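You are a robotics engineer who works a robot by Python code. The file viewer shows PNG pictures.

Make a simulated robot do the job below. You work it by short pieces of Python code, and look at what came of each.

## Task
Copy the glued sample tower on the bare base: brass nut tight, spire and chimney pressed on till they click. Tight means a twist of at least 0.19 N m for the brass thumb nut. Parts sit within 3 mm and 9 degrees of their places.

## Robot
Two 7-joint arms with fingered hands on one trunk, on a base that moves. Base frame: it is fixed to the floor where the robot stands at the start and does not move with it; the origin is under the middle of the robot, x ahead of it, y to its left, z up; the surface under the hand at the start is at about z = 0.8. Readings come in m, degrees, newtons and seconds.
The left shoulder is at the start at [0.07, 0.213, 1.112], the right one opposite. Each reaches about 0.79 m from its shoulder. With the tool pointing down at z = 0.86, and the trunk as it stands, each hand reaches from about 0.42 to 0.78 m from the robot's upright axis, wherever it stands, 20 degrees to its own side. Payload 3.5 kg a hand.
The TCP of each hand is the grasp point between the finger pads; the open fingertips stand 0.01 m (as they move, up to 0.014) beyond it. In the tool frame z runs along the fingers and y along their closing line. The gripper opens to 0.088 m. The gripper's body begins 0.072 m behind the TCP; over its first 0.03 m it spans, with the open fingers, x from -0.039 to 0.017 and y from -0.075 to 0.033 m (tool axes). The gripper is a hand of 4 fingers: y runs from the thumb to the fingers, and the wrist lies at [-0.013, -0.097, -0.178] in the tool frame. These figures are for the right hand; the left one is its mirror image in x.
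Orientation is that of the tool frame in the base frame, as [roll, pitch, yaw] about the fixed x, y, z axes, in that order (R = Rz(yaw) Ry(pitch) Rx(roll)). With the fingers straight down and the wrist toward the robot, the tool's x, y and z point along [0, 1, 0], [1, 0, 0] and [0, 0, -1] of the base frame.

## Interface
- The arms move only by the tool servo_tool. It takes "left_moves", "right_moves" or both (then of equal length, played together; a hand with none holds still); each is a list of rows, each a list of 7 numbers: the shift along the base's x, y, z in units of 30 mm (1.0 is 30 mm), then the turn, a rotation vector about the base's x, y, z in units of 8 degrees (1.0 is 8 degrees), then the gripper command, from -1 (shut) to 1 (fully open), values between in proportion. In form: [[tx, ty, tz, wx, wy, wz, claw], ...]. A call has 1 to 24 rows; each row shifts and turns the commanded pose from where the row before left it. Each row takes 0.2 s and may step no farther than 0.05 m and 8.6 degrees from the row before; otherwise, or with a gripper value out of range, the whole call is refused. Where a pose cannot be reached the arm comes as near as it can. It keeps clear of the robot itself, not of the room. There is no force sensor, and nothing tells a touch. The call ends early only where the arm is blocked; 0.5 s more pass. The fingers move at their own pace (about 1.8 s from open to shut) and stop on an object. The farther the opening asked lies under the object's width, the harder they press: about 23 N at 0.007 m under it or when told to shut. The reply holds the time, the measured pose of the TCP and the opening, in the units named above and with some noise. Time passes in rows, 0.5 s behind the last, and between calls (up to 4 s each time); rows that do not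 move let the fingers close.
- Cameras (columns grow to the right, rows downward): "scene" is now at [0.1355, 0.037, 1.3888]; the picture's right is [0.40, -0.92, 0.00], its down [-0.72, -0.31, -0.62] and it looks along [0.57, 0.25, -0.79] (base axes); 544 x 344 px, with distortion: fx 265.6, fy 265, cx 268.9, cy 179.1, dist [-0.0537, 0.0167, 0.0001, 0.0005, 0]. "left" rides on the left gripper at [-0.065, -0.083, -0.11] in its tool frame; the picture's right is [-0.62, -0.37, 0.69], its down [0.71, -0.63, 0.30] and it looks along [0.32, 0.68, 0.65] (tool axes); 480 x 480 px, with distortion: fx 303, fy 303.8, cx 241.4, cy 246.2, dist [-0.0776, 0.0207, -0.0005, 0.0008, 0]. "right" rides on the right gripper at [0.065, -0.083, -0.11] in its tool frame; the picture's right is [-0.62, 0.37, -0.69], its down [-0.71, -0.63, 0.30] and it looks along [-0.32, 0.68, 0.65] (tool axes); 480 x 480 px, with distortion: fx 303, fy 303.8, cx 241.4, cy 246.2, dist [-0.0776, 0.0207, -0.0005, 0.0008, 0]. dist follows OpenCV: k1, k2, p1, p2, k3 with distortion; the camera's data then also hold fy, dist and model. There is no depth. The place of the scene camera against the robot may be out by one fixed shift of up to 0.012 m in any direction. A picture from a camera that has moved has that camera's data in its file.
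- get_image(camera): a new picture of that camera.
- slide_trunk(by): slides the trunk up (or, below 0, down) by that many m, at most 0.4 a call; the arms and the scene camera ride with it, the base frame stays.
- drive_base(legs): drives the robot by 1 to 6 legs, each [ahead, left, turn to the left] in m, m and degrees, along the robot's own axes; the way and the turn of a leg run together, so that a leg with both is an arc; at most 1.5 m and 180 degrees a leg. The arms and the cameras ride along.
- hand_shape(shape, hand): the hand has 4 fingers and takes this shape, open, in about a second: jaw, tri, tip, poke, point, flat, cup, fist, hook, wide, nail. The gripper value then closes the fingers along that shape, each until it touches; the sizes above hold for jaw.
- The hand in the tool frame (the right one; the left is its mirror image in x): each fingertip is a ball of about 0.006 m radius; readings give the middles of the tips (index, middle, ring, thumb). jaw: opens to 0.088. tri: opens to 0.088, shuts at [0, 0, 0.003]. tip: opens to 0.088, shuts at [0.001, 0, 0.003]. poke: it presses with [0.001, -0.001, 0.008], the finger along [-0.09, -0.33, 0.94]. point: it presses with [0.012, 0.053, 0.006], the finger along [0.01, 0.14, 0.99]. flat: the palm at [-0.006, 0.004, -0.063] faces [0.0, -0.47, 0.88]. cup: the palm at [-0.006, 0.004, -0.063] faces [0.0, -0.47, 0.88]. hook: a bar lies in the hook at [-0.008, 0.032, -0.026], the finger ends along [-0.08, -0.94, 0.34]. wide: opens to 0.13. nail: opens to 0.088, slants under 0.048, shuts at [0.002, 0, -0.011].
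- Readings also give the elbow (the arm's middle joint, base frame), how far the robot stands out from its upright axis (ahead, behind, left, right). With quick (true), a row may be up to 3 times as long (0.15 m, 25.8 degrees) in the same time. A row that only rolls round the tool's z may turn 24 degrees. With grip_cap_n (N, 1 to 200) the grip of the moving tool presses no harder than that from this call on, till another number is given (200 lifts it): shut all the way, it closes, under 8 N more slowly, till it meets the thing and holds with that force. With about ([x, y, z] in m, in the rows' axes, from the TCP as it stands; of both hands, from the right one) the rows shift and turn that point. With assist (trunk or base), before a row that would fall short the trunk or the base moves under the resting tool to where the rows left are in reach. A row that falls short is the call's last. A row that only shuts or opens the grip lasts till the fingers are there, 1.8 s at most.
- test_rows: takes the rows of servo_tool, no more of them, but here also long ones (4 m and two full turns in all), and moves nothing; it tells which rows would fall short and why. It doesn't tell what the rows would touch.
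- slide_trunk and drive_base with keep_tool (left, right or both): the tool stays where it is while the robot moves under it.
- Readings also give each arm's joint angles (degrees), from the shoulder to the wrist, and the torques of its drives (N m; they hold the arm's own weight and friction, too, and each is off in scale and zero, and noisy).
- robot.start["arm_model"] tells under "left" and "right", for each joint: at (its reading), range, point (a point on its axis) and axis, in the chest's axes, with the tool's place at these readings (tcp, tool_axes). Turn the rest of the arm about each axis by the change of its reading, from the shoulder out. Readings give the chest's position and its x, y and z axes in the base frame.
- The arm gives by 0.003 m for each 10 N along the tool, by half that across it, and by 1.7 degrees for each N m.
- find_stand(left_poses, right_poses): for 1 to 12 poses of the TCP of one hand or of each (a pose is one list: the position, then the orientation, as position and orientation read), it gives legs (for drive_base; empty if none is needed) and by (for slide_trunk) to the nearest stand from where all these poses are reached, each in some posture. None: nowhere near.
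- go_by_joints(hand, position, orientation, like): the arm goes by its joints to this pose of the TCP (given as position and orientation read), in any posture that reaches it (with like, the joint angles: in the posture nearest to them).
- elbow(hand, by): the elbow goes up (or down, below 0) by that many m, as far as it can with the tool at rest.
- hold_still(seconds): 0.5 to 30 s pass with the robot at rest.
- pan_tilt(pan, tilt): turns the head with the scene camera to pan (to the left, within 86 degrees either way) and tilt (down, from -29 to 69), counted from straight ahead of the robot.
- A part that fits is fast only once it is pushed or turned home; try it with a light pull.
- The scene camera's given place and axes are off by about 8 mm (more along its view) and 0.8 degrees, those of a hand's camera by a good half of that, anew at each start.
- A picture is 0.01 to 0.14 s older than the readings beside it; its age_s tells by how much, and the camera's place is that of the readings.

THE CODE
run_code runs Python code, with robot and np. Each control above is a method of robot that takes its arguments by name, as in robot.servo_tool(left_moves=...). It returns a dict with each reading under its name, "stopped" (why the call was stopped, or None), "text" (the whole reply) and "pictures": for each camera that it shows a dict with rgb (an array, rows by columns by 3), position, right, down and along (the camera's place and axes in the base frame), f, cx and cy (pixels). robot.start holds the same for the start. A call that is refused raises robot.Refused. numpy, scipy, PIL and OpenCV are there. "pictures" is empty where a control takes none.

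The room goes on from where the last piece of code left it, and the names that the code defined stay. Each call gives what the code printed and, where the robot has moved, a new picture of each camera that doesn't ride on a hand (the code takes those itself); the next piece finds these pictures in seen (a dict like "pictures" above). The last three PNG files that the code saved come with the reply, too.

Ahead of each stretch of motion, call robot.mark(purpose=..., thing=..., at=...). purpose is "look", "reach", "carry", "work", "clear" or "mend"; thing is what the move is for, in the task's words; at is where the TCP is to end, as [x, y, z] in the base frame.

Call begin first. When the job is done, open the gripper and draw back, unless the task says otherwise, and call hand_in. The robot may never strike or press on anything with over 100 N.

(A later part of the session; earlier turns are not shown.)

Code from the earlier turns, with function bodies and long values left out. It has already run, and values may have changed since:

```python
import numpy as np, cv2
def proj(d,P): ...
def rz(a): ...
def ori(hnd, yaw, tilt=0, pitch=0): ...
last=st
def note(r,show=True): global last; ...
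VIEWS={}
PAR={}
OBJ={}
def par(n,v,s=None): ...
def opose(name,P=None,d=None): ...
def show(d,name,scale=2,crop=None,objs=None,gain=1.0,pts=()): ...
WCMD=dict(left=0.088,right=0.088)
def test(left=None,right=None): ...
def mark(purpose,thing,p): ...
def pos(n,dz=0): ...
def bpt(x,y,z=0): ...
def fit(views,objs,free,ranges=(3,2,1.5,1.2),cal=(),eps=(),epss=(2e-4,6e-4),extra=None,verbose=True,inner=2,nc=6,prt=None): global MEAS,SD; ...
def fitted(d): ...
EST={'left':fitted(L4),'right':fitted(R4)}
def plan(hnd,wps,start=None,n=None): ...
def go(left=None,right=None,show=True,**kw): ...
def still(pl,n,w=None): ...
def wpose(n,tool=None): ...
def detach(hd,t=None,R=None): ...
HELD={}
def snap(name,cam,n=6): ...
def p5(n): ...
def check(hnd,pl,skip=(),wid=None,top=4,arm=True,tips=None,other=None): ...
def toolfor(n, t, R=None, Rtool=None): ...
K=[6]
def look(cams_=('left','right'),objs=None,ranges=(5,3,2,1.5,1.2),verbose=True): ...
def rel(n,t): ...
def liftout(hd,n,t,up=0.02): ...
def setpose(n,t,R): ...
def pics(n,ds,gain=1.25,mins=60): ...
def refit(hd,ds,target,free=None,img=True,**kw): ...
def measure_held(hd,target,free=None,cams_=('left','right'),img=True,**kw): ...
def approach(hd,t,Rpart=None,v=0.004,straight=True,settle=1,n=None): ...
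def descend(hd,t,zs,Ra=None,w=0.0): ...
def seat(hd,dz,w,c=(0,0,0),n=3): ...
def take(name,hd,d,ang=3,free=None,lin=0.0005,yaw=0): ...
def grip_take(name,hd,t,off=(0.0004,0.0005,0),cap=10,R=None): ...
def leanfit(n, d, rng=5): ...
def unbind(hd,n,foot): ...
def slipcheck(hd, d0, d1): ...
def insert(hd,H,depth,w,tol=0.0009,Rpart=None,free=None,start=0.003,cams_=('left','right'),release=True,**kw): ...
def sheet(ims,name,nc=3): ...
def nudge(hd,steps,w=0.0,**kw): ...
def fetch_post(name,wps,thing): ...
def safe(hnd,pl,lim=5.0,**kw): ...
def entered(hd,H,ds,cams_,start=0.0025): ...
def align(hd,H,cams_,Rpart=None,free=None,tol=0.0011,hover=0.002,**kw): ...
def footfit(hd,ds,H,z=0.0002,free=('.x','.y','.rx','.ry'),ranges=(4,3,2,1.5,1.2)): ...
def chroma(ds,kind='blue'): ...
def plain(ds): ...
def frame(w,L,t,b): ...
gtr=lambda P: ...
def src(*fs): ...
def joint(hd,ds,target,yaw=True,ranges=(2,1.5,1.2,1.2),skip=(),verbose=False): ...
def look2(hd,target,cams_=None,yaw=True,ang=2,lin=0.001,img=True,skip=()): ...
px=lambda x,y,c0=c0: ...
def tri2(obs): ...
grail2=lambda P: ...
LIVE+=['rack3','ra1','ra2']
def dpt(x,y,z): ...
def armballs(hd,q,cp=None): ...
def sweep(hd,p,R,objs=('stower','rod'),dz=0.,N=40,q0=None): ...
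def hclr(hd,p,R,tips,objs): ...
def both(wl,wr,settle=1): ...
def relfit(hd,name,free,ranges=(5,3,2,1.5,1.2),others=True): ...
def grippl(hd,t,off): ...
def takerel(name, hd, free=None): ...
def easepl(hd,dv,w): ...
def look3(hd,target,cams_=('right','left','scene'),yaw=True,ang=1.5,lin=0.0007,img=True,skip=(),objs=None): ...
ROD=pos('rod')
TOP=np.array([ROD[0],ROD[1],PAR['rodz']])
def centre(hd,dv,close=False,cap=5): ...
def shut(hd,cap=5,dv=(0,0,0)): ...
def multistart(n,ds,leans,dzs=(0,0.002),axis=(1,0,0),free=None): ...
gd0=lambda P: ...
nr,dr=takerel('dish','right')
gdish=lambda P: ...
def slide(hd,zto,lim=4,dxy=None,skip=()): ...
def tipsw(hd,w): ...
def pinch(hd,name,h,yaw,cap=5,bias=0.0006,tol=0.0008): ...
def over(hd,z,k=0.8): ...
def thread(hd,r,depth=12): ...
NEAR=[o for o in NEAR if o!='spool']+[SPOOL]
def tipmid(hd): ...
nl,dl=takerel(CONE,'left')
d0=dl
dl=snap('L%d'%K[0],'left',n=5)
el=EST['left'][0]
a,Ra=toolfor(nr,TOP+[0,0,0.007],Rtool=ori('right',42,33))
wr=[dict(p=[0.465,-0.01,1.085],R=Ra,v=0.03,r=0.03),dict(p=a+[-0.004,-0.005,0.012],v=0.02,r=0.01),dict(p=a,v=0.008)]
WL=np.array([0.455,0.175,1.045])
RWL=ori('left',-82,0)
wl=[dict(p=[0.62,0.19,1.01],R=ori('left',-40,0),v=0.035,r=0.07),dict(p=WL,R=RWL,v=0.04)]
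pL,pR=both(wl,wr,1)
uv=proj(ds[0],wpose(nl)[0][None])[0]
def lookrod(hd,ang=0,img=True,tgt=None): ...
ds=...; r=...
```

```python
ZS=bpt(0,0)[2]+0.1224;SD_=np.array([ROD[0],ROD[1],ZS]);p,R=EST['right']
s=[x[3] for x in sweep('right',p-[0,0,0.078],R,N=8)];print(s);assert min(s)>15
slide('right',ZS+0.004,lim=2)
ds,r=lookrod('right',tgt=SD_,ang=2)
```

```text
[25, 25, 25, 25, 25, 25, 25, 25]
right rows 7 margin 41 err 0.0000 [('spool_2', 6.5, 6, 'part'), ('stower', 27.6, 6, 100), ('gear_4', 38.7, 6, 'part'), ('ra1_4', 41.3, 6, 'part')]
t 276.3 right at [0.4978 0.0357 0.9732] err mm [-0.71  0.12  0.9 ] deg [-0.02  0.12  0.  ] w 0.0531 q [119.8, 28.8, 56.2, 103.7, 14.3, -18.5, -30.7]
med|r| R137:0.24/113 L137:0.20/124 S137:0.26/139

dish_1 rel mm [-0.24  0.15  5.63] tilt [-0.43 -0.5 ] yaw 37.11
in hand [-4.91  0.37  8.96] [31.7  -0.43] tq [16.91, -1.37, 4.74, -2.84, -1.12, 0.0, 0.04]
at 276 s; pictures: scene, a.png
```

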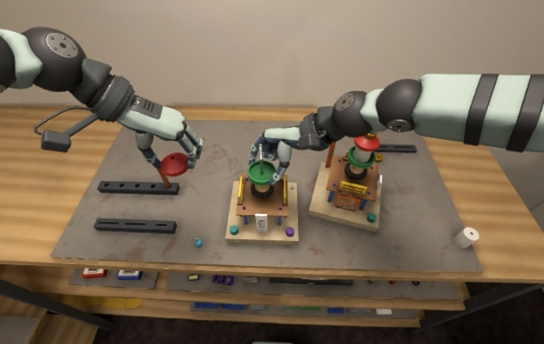

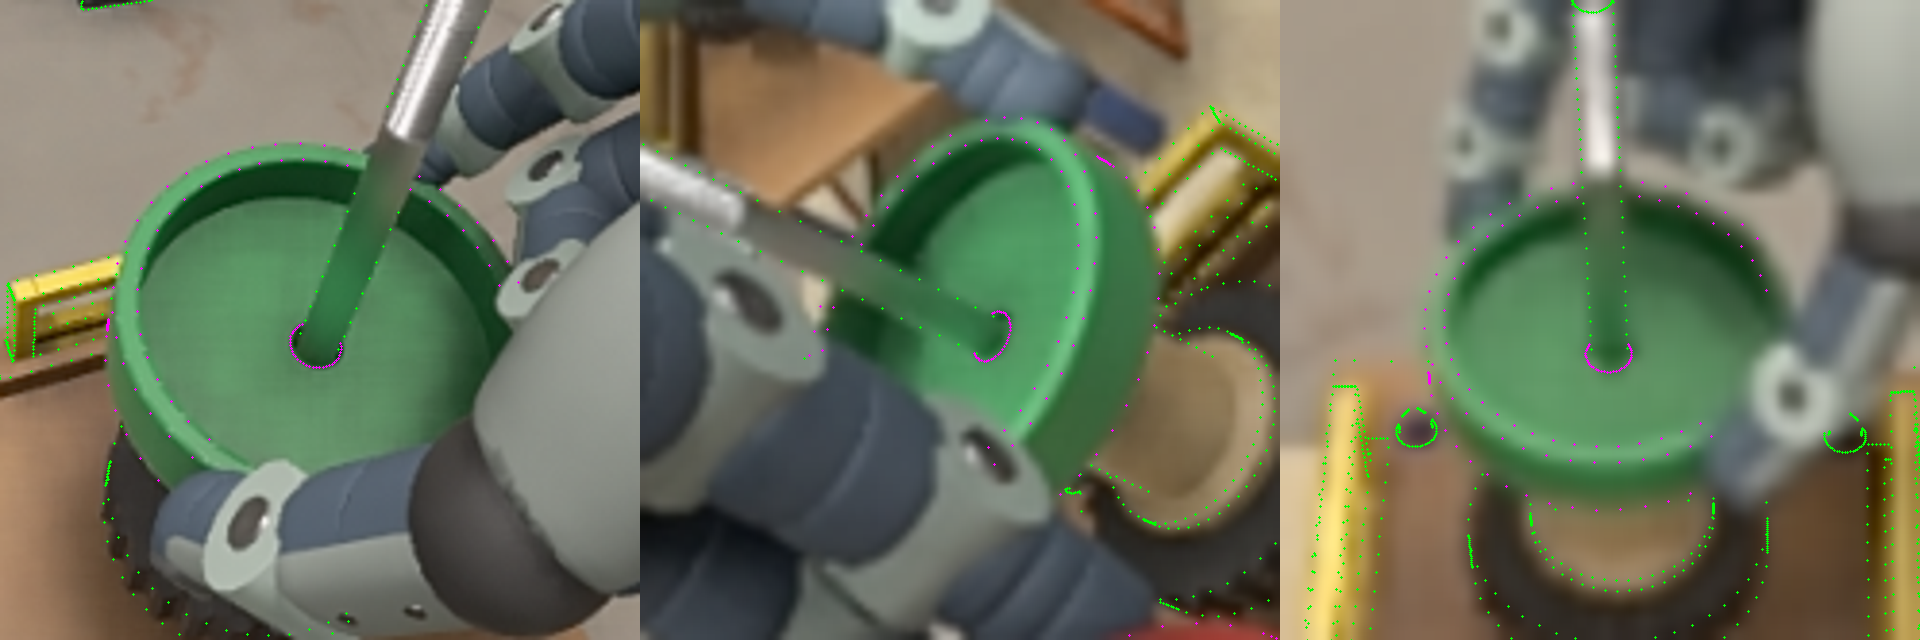

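```python
seat('right',0.0052,0.066,c=(0.0002,0,0),n=2)
DISH=detach('right',SD_,np.eye(3));OBJ[DISH]['geo']=gdish
ds=look(('right','left','scene'),objs=NEAR,verbose=False);fit(ds,[DISH],p5(DISH),ranges=(2,1.5,1.2),prt=[]);rel(DISH,bpt(0,0));NEAR.append(DISH)
er=EST['right'][0];v=rz(-48)@[1,0,0.];Rr=ori('right',5,18);HW=0.032;tpr=pos('white',HW);gr=tpr-Rr@np.array([0,0,0.003])
wr=[dict(p=er+v*0.003+[0,0,0.022],v=0.012,r=0.01),dict(p=er+v*0.035+[-0.01,-0.012,0.055],R=ori('right',35,33),v=0.025,r=0.025),dict(p=[0.44,-0.12,1.03],R=ori('right',15,28),v=0.04,r=0.05),dict(p=[0.43,-0.30,0.98],v=0.045,r=0.05),dict(p=gr+[0,0.005,0.06],R=Rr,w=0.075,v=0.04)]
pl=plan('right',wr);safe('right',pl,3,top=6);test(right=pl)
for i in range(1,9,2): print(i,[x[3] for x in sweep('right',pl[i][0],pl[i][1],N=5)])
```

```text
t 278.4 right at [0.4997 0.0367 0.9677] err mm [ 1.07  0.68 -1.08] deg [-0.08 -0.02 -0.06] w 0.0691 q [119.2, 28.7, 55.8, 103.7, 13.9, -17.9, -31.1]
med|r| R138:0.25/118 L138:0.21/127 S138:0.27/160

dish_2 rel mm [  0.19   0.58 121.79] tilt [-0.96 -0.15] yaw -0.00
right rows 16 margin 10 err 0.0000 [('dish_2', 5.0, 0, 21), ('spool_2', 18.5, 0, 21), ('rod', 18.6, 0, 30), ('stower', 28.4, 0, 100), ('gear_4', 39.4, 0, 21), ('ra1_4', 40.5, 0, 21)]
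right every row is in reach
right fingertips at the last pose, as now bent (base frame): [[0.6, -0.198, 0.903], [0.572, -0.235, 0.943], [0.576, -0.25, 0.945], [0.53, -0.234, 0.905]]
1 [28, 28, 28, 28, 28]
3 [39, 39, 39, 39, 39]
5 [70, 70, 70, 70, 70]
7 [132, 132, 132, 132, 132]
at 278 s; pictures: scene
```

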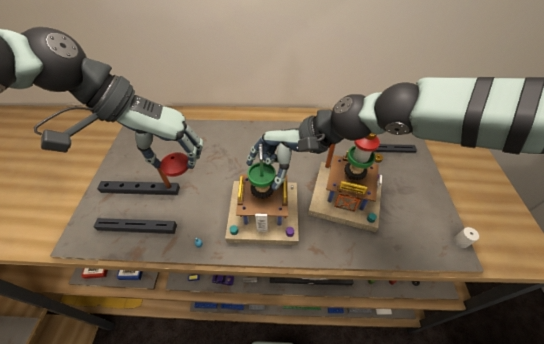

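```python
mark('reach','white cylinder',gr);go(right=pl)
note(robot.hand_shape(shape='tri',hand='right'),False);WCMD['right']=0.088
dr=relfit('right','white',('.x','.y'),ranges=(5,3,2,1.5,1.2));show(dr,'b.png',2,gain=1.1)
tpr=pos('white',HW);gr=tpr-Rr@np.array([0,0.0005,0.003])
pl=still(plan('right',[dict(p=gr+[0,0,0.022],R=Rr,w=0.05,v=0.018,r=0.008),dict(p=gr+[0,0,0.001],v=0.011)]),1);safe('right',pl,2,top=4);go(right=pl)
dr=relfit('right','white',('.x','.y'),ranges=(3,2,1.5,1.2));pics('white',[dr]);r=pos('white',HW)-tipmid('right');print('target - tips',rz(-5)@r*1e3,last['right_fingertips'])
```

```text
t 282.1 right at [ 0.437  -0.4192  0.9047] err mm [-2.88 -3.88 -2.07] deg [ 0.06 -0.3   0.02] w 0.0759 q [143.8, 103.7, 52.6, 107.5, 69.3, -7.3, -79.9]
R139 med 0.12 n 357 eps [ 0.7  0.1 -0.6 -0.5  0.5  0.1] sd [0.25 0.24 0.21 0.57 0.72 0.56]
    right fit-plan mm [-3.2  -4.62 -1.44] deg [ 0.02 -0.31 -0.04]
med|r| R139:0.20/146
white.x=439.58(0.04)  white.y=-419.01(0.04)
right rows 7 margin 18 err 0.0000 [('white', 7.3, 4, 32), ('mat', 23.3, 5, 32), ('sbase', 169.2, 5, 21), ('stower', 177.3, 0, 21)]
t 285.4 right at [ 0.4427 -0.4149  0.8475] err mm [ 3.58  5.05 -0.26] deg [ 0.03  0.37 -0.07] w 0.0513 q [140.5, 103.7, 42.3, 106.1, 57.2, -5.3, -82.9]
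R140 med 0.18 n 323 eps [ 0.9  0.9 -1.2  1.9 -0.1  0.6] sd [0.22 0.26 0.26 0.64 0.7  0.62]
    right fit-plan mm [2.79 4.08 0.72] deg [ 0.1   0.29 -0.04]
med|r| R140:0.18/106
white.x=440.35(0.05)  white.y=-419.04(0.03)
target - tips [-1.0509 -3.6272 -1.6017] [[0.0064, 0.0298, 0.0026], [-0.0075, 0.031, 0.0025], [-0.0204, -0.006, -0.0463], [-0.0001, -0.032, 0.0035]]
at 285 s; pictures: scene, b.png, a.png
```

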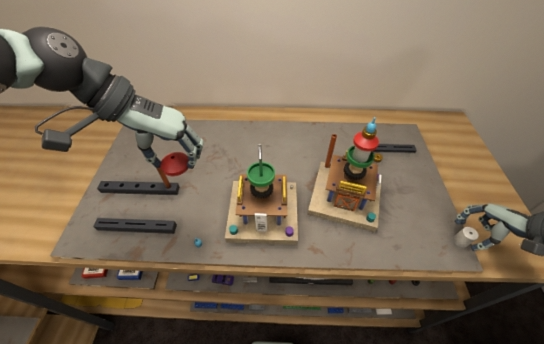

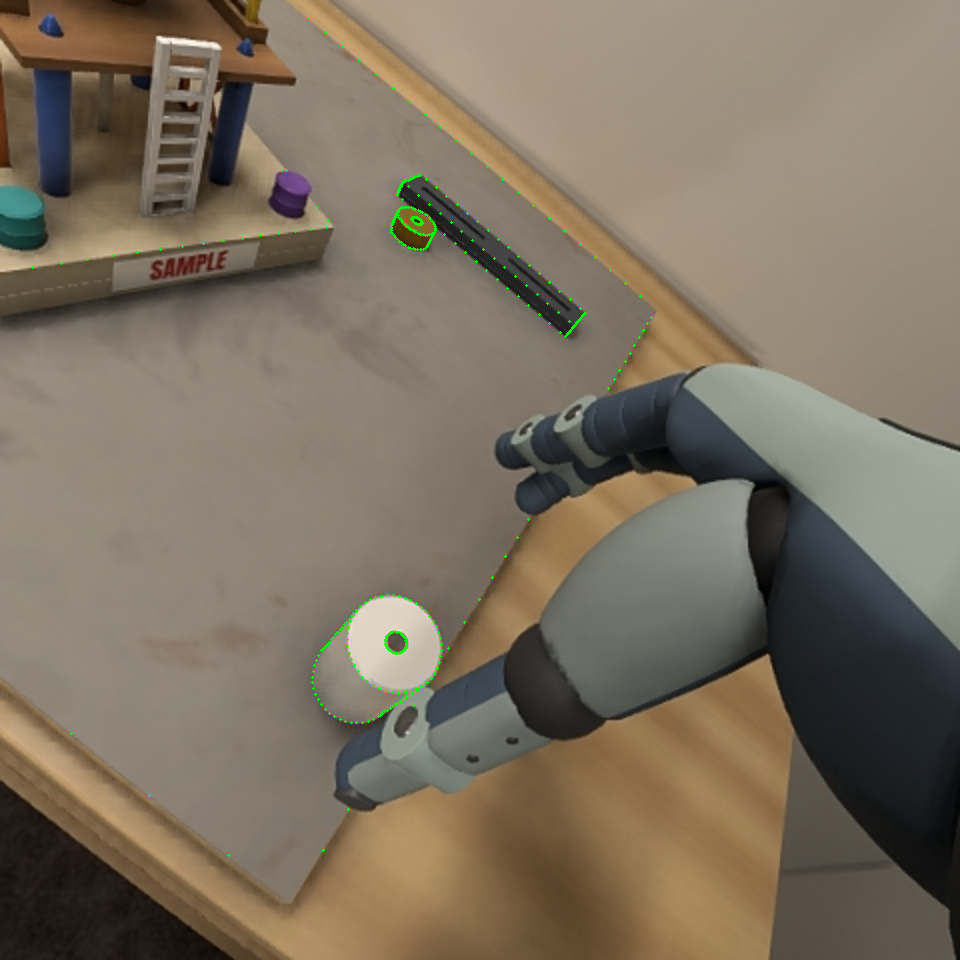

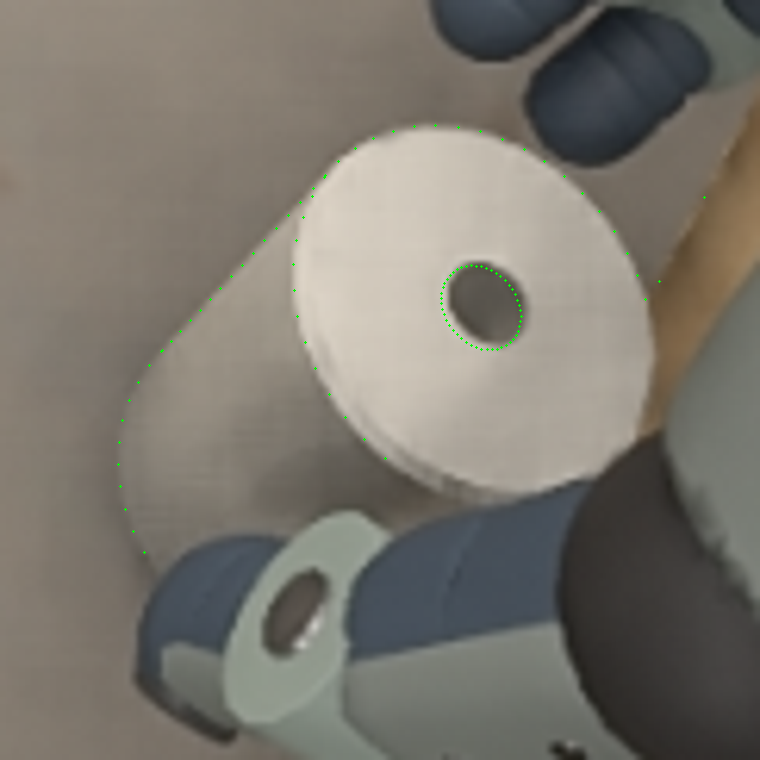

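```python
nr,dr=pinch('right','white',HW,5,cap=8,bias=0.001)
```

```text
t 286.1 right at [ 0.441  -0.42    0.8466] err mm [ 0.78 -0.29 -0.36] deg [ 0.   -0.02 -0.  ] w 0.0513 q [140.3, 104.0, 42.6, 105.3, 57.3, -5.7, -83.9]
R141 med 0.12 n 349 eps [-0.2 -0.2 -1.2  0.9  0.1  1. ] sd [0.2  0.23 0.17 0.62 0.68 0.58]
    right fit-plan mm [0.11 0.12 0.54] deg [ 0.06 -0.07 -0.02]
med|r| R141:0.24/108
white.x=439.78(0.05)  white.y=-419.04(0.03)
left over (along, across, up) [-0.69 -0.07 -0.54]
t 288.0 right at [ 0.441  -0.42    0.8466] err mm [ 0.7  -0.4  -0.89] deg [-0.1   0.05  0.02] w 0.0234 q [140.3, 104.0, 42.6, 105.4, 57.3, -5.7, -83.9]
[[0.0071, 0.016, 0.0031], [-0.0074, 0.0173, 0.0032], [-0.0207, -0.0058, -0.0501], [0.0005, -0.0213, 0.0025]]
R142 med 0.13 n 349 eps [-0.2 -0.  -0.9  0.9 -0.1  0.7] sd [0.2  0.22 0.16 0.62 0.67 0.58]
    right fit-plan mm [ 0.09 -0.09 -0.3 ] deg [-0.05  0.01  0.02]
white_1 origin in hand [-10.33  -0.44  33.67] axis at tips [-0.28 -0.57] lean [17.83 -0.23]
med|r| R142:0.70/107
white_1.x=0.25(0.05)  white_1.y=-0.23(0.05)
part - tips [ 1.99 -0.63 -0.59]
at 288 s; pictures: scene, a.png
```

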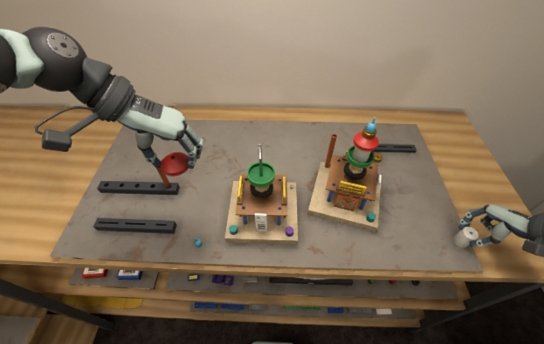

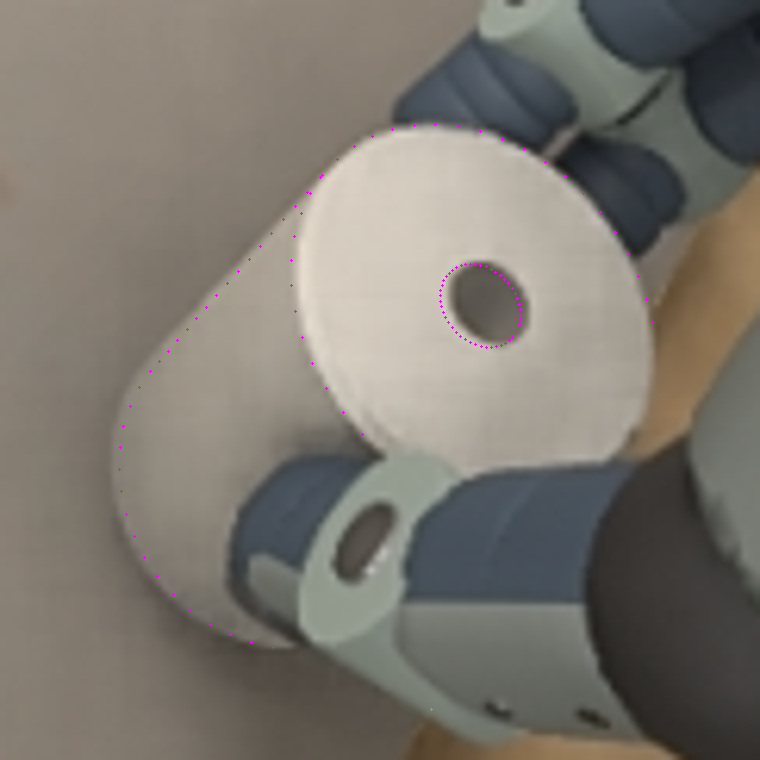

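```python
er=EST['right'][0];a,Ra=toolfor(nr,TOP+[0,0,0.008],Rtool=ori('right',42,18))
wr=[dict(p=er+[0,0,0.02],v=0.009,r=0.008),dict(p=[0.43,-0.30,1.0],R=ori('right',15,18),v=0.04,r=0.07),dict(p=[0.455,-0.04,1.11],R=Ra,v=0.04,r=0.05),dict(p=a+[-0.004,-0.006,0.012],v=0.02,r=0.01),dict(p=a,v=0.008)]
pl=still(plan('right',wr),1);safe('right',pl,8,top=5);test(right=pl)
mark('carry','white cylinder',a-[0,0,0.093]);go(right=pl)
ds,r=lookrod('right',ang=6)
t0=opose(nl)[0].copy();fit(ds,[nl],p5(nl),ranges=(2,1.5,1.2),prt=[]);print('cone crept',(opose(nl)[0]-t0)*1e3)
```

```text
right rows 22 margin 15 err 0.0000 [('mat', 8.1, 1, 'part'), ('rod', 16.4, 20, 'part'), ('stower', 57.4, 10, 29), ('OTHER', 86.4, 21, 21), ('dish_2', 93.0, 20, 'part')]
right every row is in reach
right fingertips at the last pose, as now bent (base frame): [[0.448, 0.243, 1.089], [0.46, 0.237, 1.084], [0.476, 0.204, 1.13], [0.437, 0.206, 1.086]]
t 292.9 right at [0.4993 0.0399 1.0872] err mm [ 0.38  3.27 -1.58] deg [-0.06 -0.04  0.11] w 0.024 q [134.0, 24.0, 68.8, 99.2, 37.3, -25.4, -30.8]
med|r| R143:0.47/97 L143:0.50/123 S143:0.27/111

white_1 rel mm [-1.16  0.22  8.17] tilt [1.53 0.62] yaw 37.15
in hand [-9.49 -2.54 32.52] [17.08  1.22] tq [15.44, 0.57, 3.93, -3.94, -0.84, 0.13, 0.08]
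med|r| R143:0.25/46 L143:0.19/110 S143:0.23/115

cone crept [-0.1244 -0.3711 -0.4582]
at 293 s; pictures: scene, a.png
```

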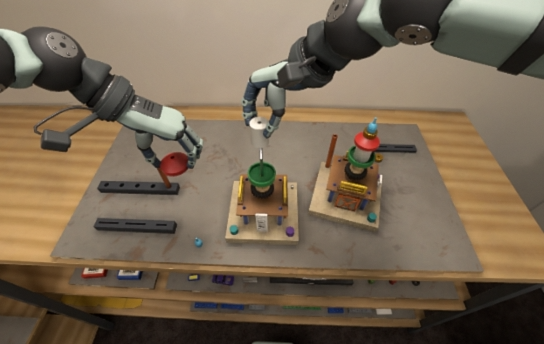

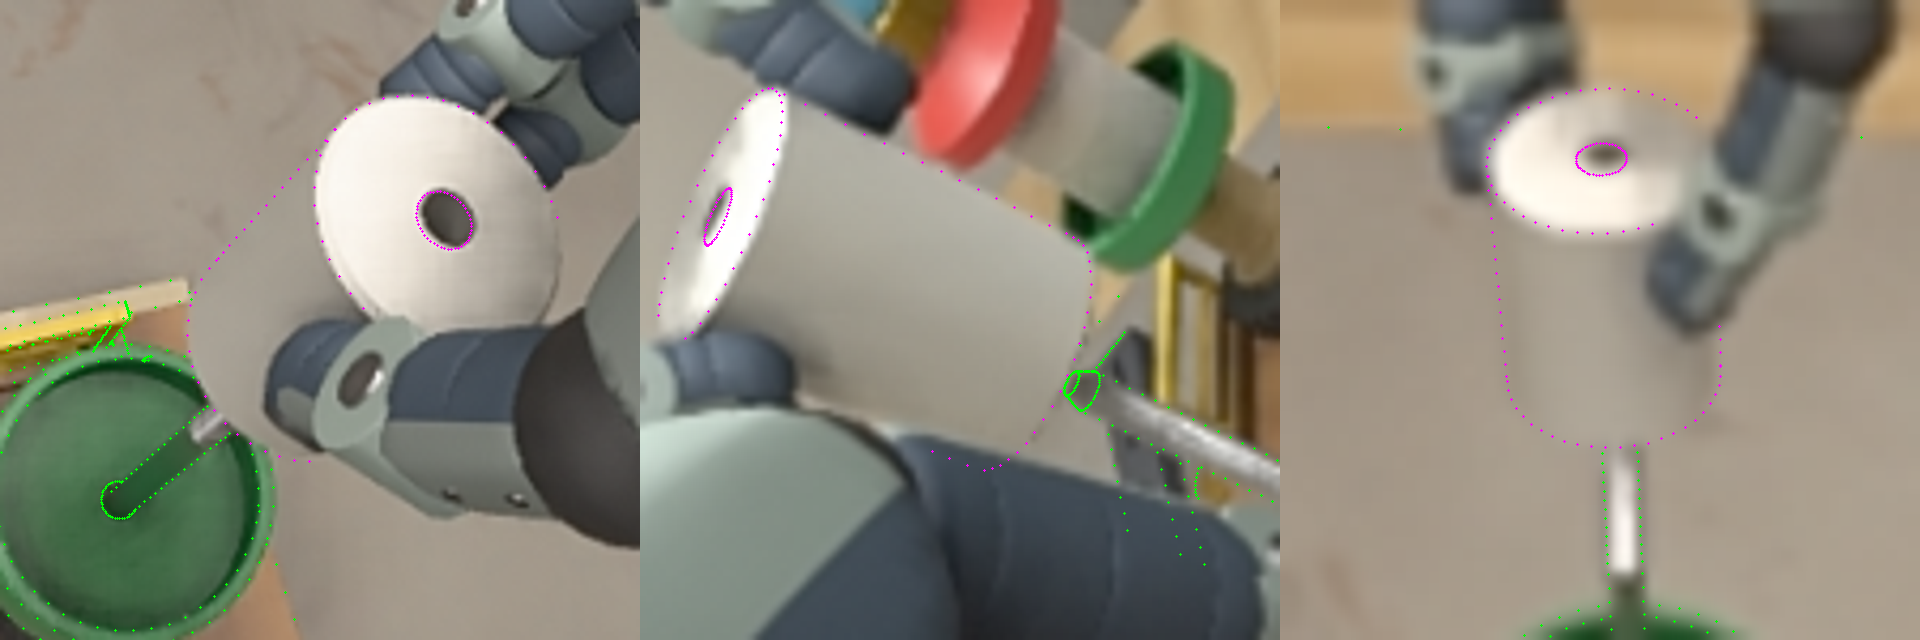

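```python
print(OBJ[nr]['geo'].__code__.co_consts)
kk=[k for k in OBJ[nr]['geo'].__code__.co_consts if isinstance(k,str) and k in PAR and k!='hr'];print({k:PAR[k] for k in kk})
fit(ds+[VIEWS['R139'],VIEWS['R140'],VIEWS['R141']],[nr,'white'],p5(nr)+kk+['white.x','white.y'],ranges=(2,1.5,1.2,1.2));r=rel(nr,TOP)
pics(nr,ds[:2],gain=0.8)
```

```text
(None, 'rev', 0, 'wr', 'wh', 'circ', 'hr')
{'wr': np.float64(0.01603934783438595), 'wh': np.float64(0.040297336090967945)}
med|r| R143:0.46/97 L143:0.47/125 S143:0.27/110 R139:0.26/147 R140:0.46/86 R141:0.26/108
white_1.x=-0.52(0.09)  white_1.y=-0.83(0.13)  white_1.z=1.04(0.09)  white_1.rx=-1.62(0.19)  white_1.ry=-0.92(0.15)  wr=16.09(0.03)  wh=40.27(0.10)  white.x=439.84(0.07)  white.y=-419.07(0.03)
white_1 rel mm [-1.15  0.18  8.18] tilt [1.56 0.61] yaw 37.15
at 293 s; pictures: a.png, b.png
```

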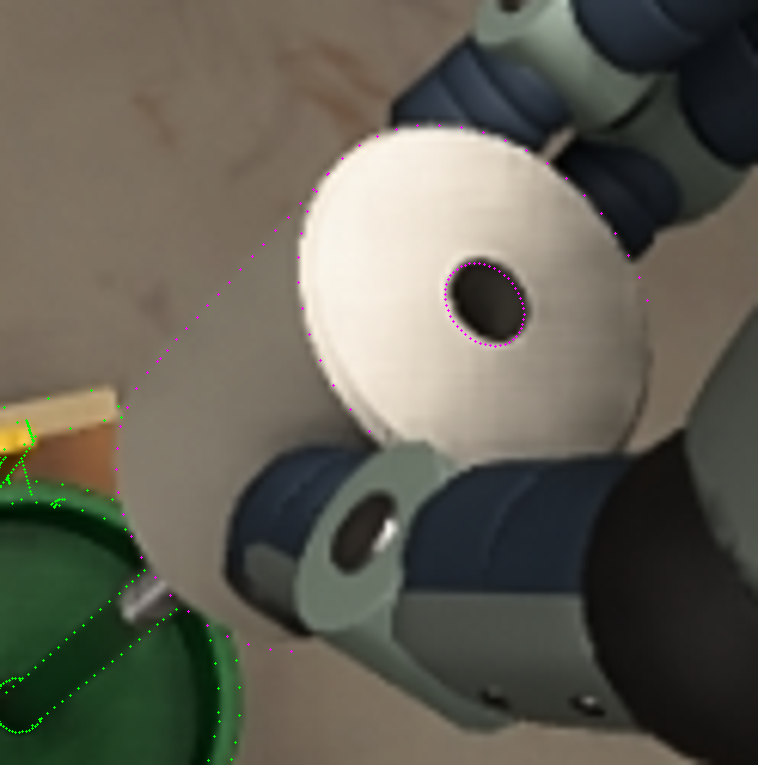

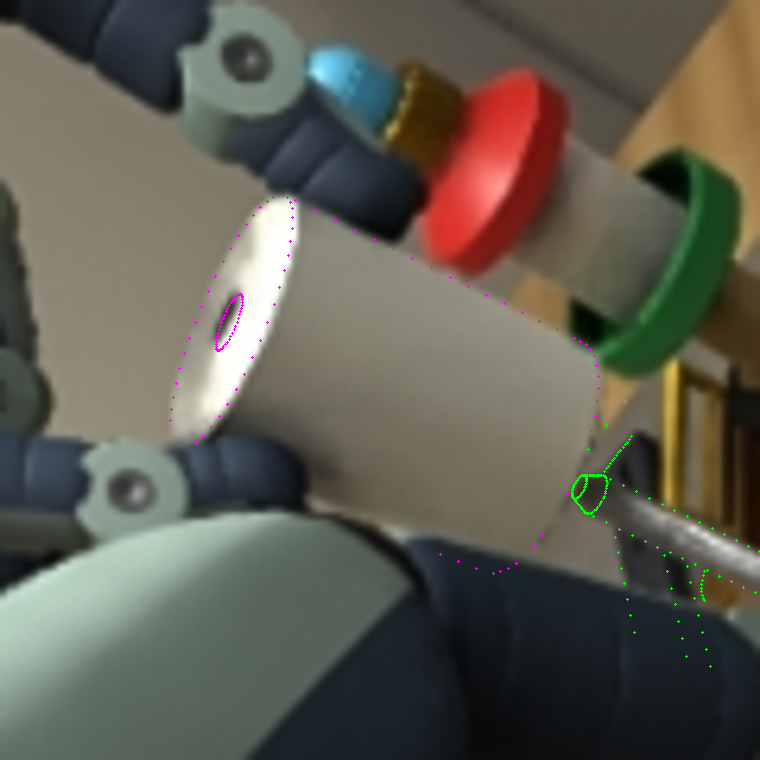

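```python
par('wc',0.001);PAR['wh']=0.0418
gwhite=lambda P:[('rev',0,0,[(P['wr']-P['wc'],0),(P['wr'],P['wc']),(P['wr'],P['wh']-P['wc']),(P['wr']-P['wc'],P['wh'])],(0,3)),('circ',0,0,P['wh'],P['hr'])]
OBJ[nr]['geo']=gwhite;OBJ['white']['geo']=gwhite
t,R=opose(nr);setpose(nr,t-R[:,2]*0.0008,R)
fit(ds+[VIEWS['R139'],VIEWS['R140'],VIEWS['R141']],[nr,'white'],p5(nr)+kk+['wc','white.x','white.y'],ranges=(2,1.5,1.2,1.2));r=rel(nr,TOP)
pics(nr,ds[:2],gain=0.8)
```

```text
med|r| R143:0.11/97 L143:0.30/134 S143:0.15/162 R139:0.15/146 R140:0.57/106 R141:0.11/109
white_1.x=0.22(0.10)  white_1.y=0.67(0.15)  white_1.z=-0.15(0.10)  white_1.rx=0.84(0.21)  white_1.ry=-0.25(0.14)  wr=16.00(0.03)  wh=42.01(0.13)  wc=1.08(0.06)  white.x=439.29(0.07)  white.y=-418.94(0.03)
white_1 rel mm [-1.41  0.84  7.23] tilt [ 1.87 -0.21] yaw 37.15
at 293 s; pictures: a.png, b.png
```

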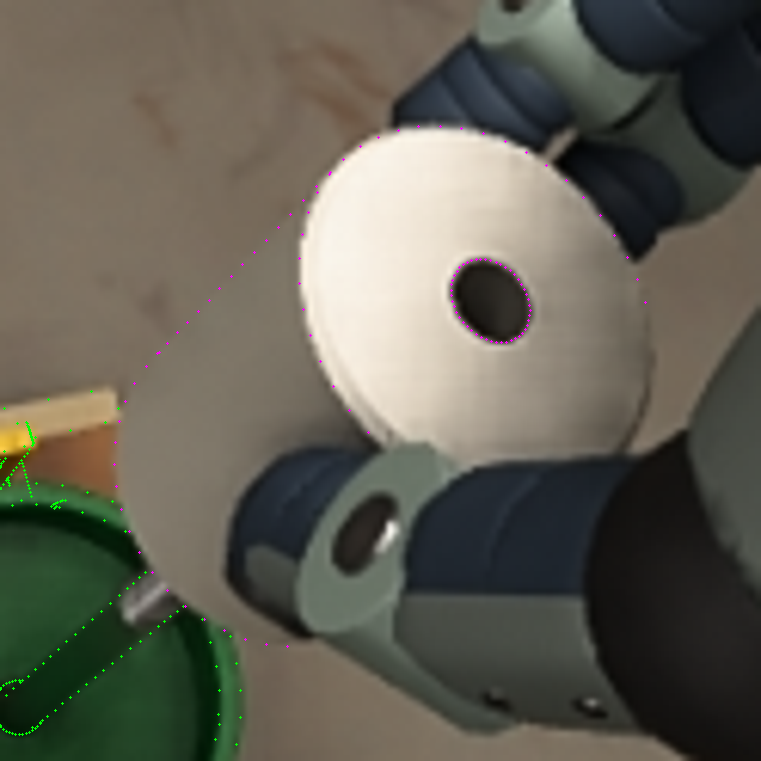

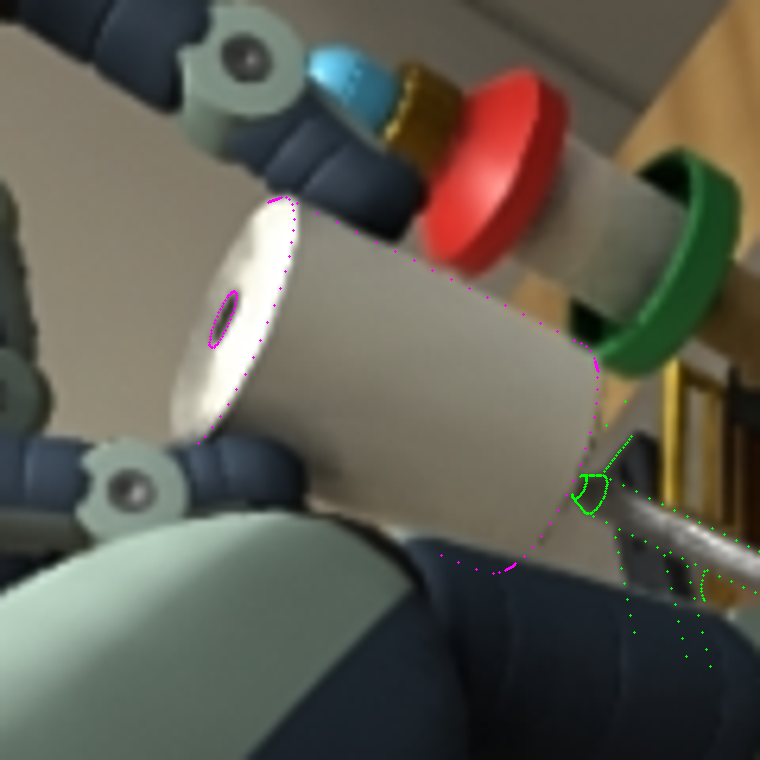

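```python
over('right',0.001,k=0.6);ds,r=lookrod('right',img=False)
if np.hypot(*r[:2])<0.0016:
    thread('right',r,14);ds,r=lookrod('right')
```

```text
t 294.4 right at [0.4999 0.0371 1.0826] err mm [ 0.36 -0.65  1.12] deg [ 0.34 -0.25  0.03] w 0.0241 q [134.1, 24.9, 68.4, 101.7, 36.5, -22.0, -31.2]
med|r| R144:0.11/98 L144:0.46/131 S144:0.21/133

white_1 rel mm [0.07 0.37 1.04] tilt [-0.17 -0.48] yaw 37.13
in hand [-9.07 -2.22 33.71] [16.06  0.86] tq [16.09, 0.14, 4.2, -3.53, -0.85, 0.09, 0.07]
t 295.8 right at [0.4982 0.0377 1.0675] err mm [-1.78  0.58  0.92] deg [ 0.05 -0.1  -0.  ] w 0.0242 q [132.9, 25.3, 67.7, 103.6, 35.6, -19.6, -31.1]
med|r| R145:0.10/103 L145:0.26/134 S145:0.13/145

white_1 rel mm [ -0.11  -0.18 -13.02] tilt [-1.75 -0.61] yaw 37.14
in hand [-10.07  -1.1   33.54] [16.96 -0.34] tq [14.74, 0.46, 3.84, -2.42, -0.69, -0.06, 0.05]
at 296 s; pictures: scene, a.png
```

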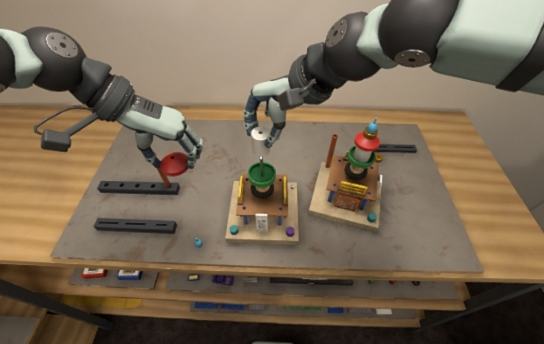

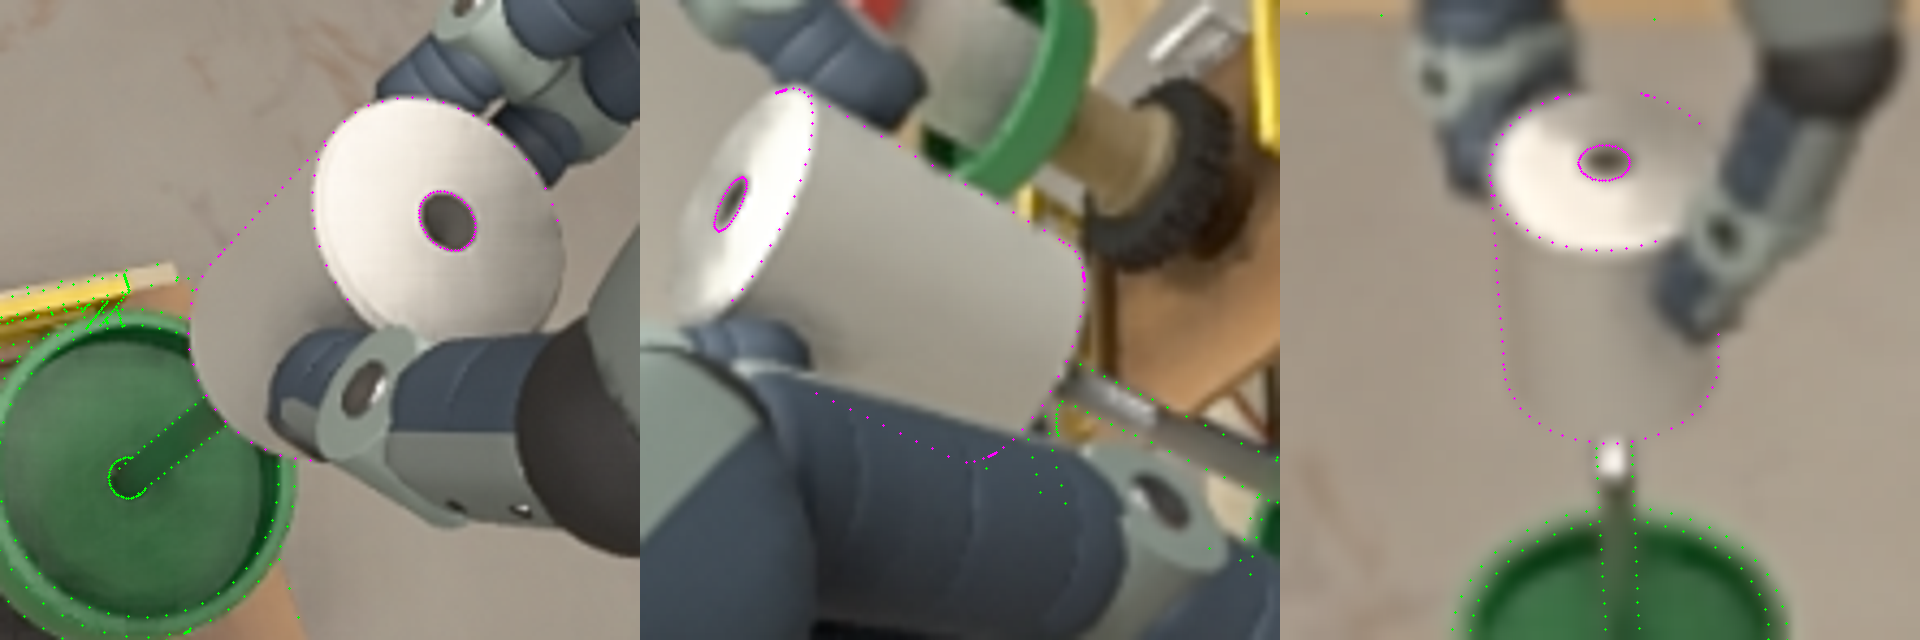

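```python
def griperr(hd,h):
    t,R=wpose(HELD[hd]);return (ROD-(t+R@[0,0,h]))[:2]
ZW=bpt(0,0)[2]+0.125;SW=np.array([ROD[0],ROD[1],ZW])
slide('right',ZW+0.036,lim=2,dxy=griperr('right',0.033))
ds,r=lookrod('right',tgt=SW,ang=2);print(griperr('right',0.033)*1e3)
```

```text
right rows 4 margin 38 err 0.0000 [('dish_2', 36.2, 3, 'part'), ('spool_2', 37.9, 3, 'part'), ('gear_4', 72.8, 3, 'part'), ('ra1_4', 78.6, 3, 'part')]
t 297.0 right at [0.499  0.0377 1.0316] err mm [-0.46  0.34 -0.17] deg [0.09 0.02 0.12] w 0.0252 q [128.5, 25.8, 66.7, 105.9, 34.3, -14.3, -33.0]
med|r| R146:0.12/93 L146:0.28/132 S146:0.15/107

white_1 rel mm [ 0.06 -0.55 35.58] tilt [ 0.   -0.09] yaw 37.20
in hand [-8.93 -2.04 33.39] [16.22  1.31] tq [15.7, 0.53, 3.52, -2.68, -0.45, 0.15, 0.05]
[-0.0654  0.5994]
at 297 s; pictures: scene, a.png
```

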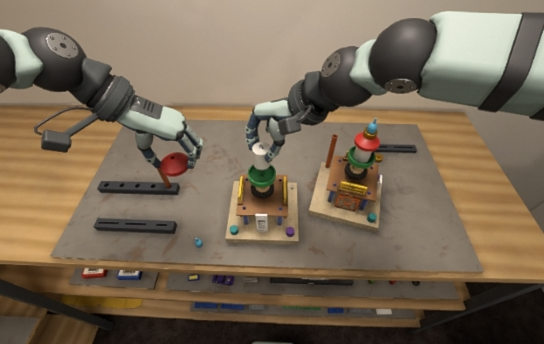

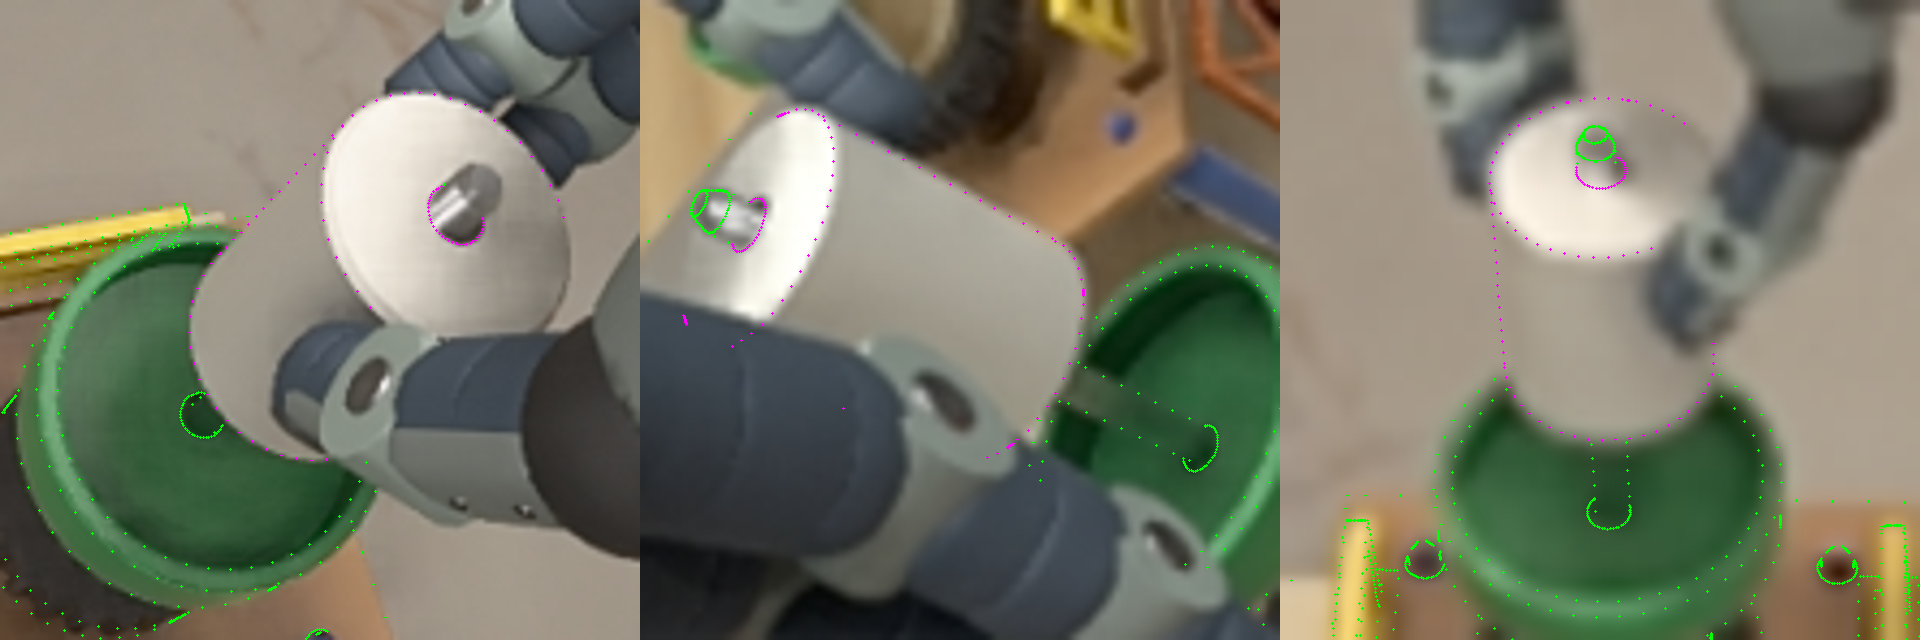

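```python
p,R=EST['right'];print(hclr('right',p-[0,0,0.0356],R,np.array(last['right_fingertips']),['rod','stower']))
slide('right',ZW+0.002,lim=1,dxy=0.8*griperr('right',0.033))
ds,r=lookrod('right',tgt=SW,ang=2)
```

```text
[(9, 'rod'), (102, 'stower')]
right rows 4 margin 37 err 0.0000 [('dish_2', 2.2, 3, 'part'), ('spool_2', 4.3, 3, 'part'), ('gear_4', 39.3, 3, 'part'), ('ra1_4', 48.7, 3, 'part')]
t 298.2 right at [0.4999 0.038  0.9982] err mm [-0.01  1.24  0.82] deg [-0.07  0.18 -0.12] w 0.0251 q [125.3, 25.3, 64.7, 107.4, 32.2, -10.0, -34.0]
med|r| R147:0.08/97 L147:0.33/148 S147:0.11/109

white_1 rel mm [-0.24 -0.02  3.18] tilt [ 0.22 -0.12] yaw 37.08
in hand [-8.85 -2.22 33.26] [16.08  1.22] tq [15.83, -0.58, 4.35, -2.92, -0.93, 0.17, 0.07]
at 298 s; pictures: scene, a.png
```

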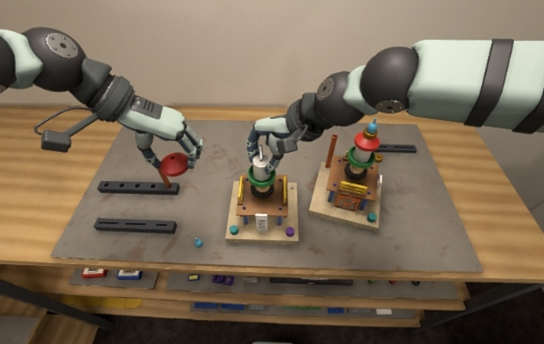

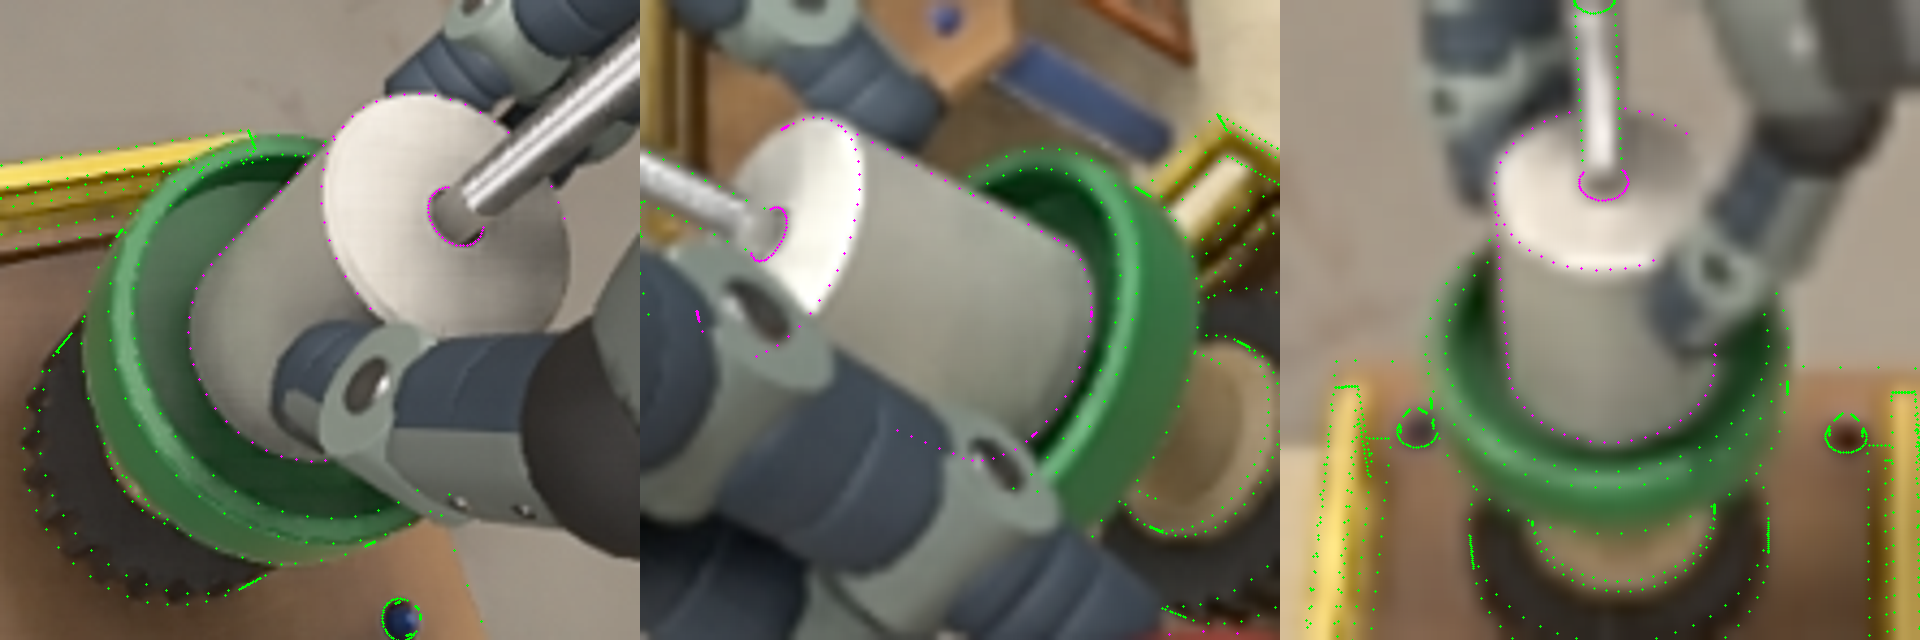

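```python
seat('right',0.003,0.046,c=(0.0002,0,0),n=2)
WHITE=detach('right',SW,np.eye(3))
ds=look(('right','left','scene'),objs=NEAR,verbose=False);fit(ds,[WHITE],p5(WHITE),ranges=(2,1.5,1.2),prt=[]);rel(WHITE,bpt(0,0));NEAR.append(WHITE)
def tips3(hd,w):
    s=1 if hd=='right' else -1;return np.array([[0.007*s,w/2+0.006,0.003],[-0.007*s,w/2+0.006,0.003],[-0.021*s,-0.006,-0.047],[0,-w/2-0.006,0.003]])
for yaw in (0,30,45,55,65,75):
    R=ori('right',yaw,0);p=pos('nut',0.0105);print(yaw,hclr('right',p,R,tips3('right',0.032),['rack3','nut','stower','sbase']),[(x[2],x[3]) for x in sweep('right',p,R,N=6)])
```

```text
t 300.2 right at [0.4994 0.0373 0.9956] err mm [-0.7   0.28  0.23] deg [ 0.07 -0.02  0.  ] w 0.0447 q [125.0, 25.3, 64.5, 107.4, 32.0, -9.7, -34.2]
med|r| R148:0.08/93 L148:0.39/163 S148:0.17/117

white_2 rel mm [ -0.08  -0.33 124.67] tilt [0.22 0.38] yaw -0.00
0 [(-8, 'stower'), (-1, 'rack3'), (3, 'nut')] [(28, 42), (44, 41), (44, 41), (50, 39), (54, 38), (45, 36)]
30 [(-1, 'rack3'), (3, 'nut'), (26, 'stower')] [(27, 85), (41, 85), (52, 85), (56, 85), (56, 85), (50, 85)]
45 [(0, 'rack3'), (3, 'nut'), (48, 'stower')] [(21, 97), (32, 102), (43, 97), (45, 97), (47, 100), (47, 102)]
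55 [(2, 'rack3'), (3, 'nut'), (61, 'sbase')] [(12, 72), (16, 78), (30, 94), (33, 98), (36, 105), (36, 109)]
65 [(3, 'nut'), (5, 'rack3'), (67, 'sbase')] [(9, 91), (9, 78), (13, 92), (10, 79), (15, 89)]
75 [(3, 'nut'), (9, 'rack3'), (64, 'sbase')] []
at 300 s; pictures: scene
```

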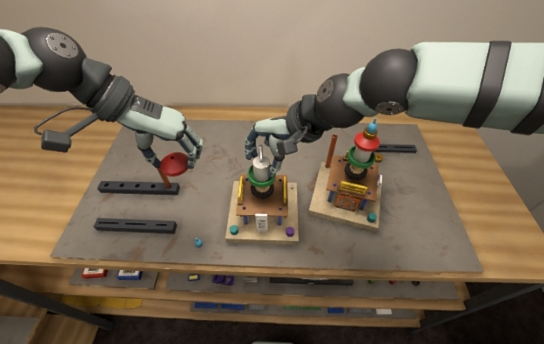

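```python
er=EST['right'][0];YN=57;Rr=ori('right',YN,0);HN=0.0075;tpr=pos('nut',HN);gr=tpr-Rr@np.array([0,0.0005,0.003])
wr=[dict(p=er+v*0.003+[0,0,0.025],v=0.014,r=0.012),dict(p=er+v*0.02+[0,0,0.075],v=0.028,r=0.03),dict(p=[0.635,-0.12,1.095],R=ori('right',50,8),v=0.04,r=0.05),dict(p=[0.69,-0.275,1.0],R=Rr,w=0.034,v=0.04,r=0.06),dict(p=gr+[0,0,0.035],v=0.04,r=0.01),dict(p=gr+[0,0,0.014],v=0.014)]
pl=still(plan('right',wr),1);safe('right',pl,3,top=6);test(right=pl)
ok=True
for i in range(4,len(pl),3):
    s=[x[3] for x in sweep('right',pl[i][0],pl[i][1],N=6)];print(i,np.round(pl[i][0],2),s);ok&=min(s+[99])>20
if ok:
    mark('reach','brass nut',gr);go(right=pl)
    dr=relfit('right','nut',('.x','.y'),ranges=(3,2,1.5,1.2));pics('nut',[dr],mins=90);r=pos('nut',HN)-tipmid('right');print('target - tips',rz(-YN)@r*1e3,last['right_fingertips'])
```

```text
right rows 20 margin 35 err 0.0000 [('white_2', 7.1, 0, 10), ('nut', 7.6, 18, 21), ('rack3', 9.4, 18, 32), ('rod', 12.9, 0, 12), ('mat', 13.9, 18, 21), ('dish_2', 27.4, 0, 32)]
right every row is in reach
right fingertips at the last pose, as now bent (base frame): [[0.741, 0.037, 0.833], [0.755, 0.034, 0.834], [0.762, -0.003, 0.885], [0.737, -0.023, 0.835]]
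4 [0.52 0.02 1.06] [127, 127, 127, 127, 127]
7 [ 0.59 -0.07  1.09] [128, 128, 128, 128, 128, 128]
10 [ 0.65 -0.16  1.07] [142, 142, 142, 142, 142, 142]
13 [ 0.68 -0.25  1.01] [133, 135, 145, 151, 151, 153]
16 [ 0.69 -0.28  0.9 ] [96, 97, 116, 121, 124, 128]
19 [ 0.69 -0.28  0.84] [74, 78, 95, 101, 107, 112]
t 305.1 right at [ 0.6898 -0.2757  0.8345] err mm [ 0.6   2.03 -1.95] deg [ 0.21  0.01 -0.14] w 0.034 q [96.6, 28.0, 37.9, 39.4, 6.3, -52.0, -87.5]
R149 med 0.09 n 63 eps [ 0.5  2.2 -0.7  0.5 -0.2 -0.5] sd [0.25 0.15 0.27 1.03 1.07 0.79]
    right fit-plan mm [ 1.07 -0.18 -1.82] deg [ 0.21  0.01 -0.1 ]
med|r| R149:0.30/116
nut.x=689.60(0.05)  nut.y=-277.48(0.05)
target - tips [  0.2344   0.9976 -12.5048] [[0.0078, 0.0236, 0.0022], [-0.0085, 0.0231, 0.0031], [-0.0212, -0.0064, -0.0456], [0.0, -0.0238, 0.0027]]
at 305 s; pictures: scene, a.png
```

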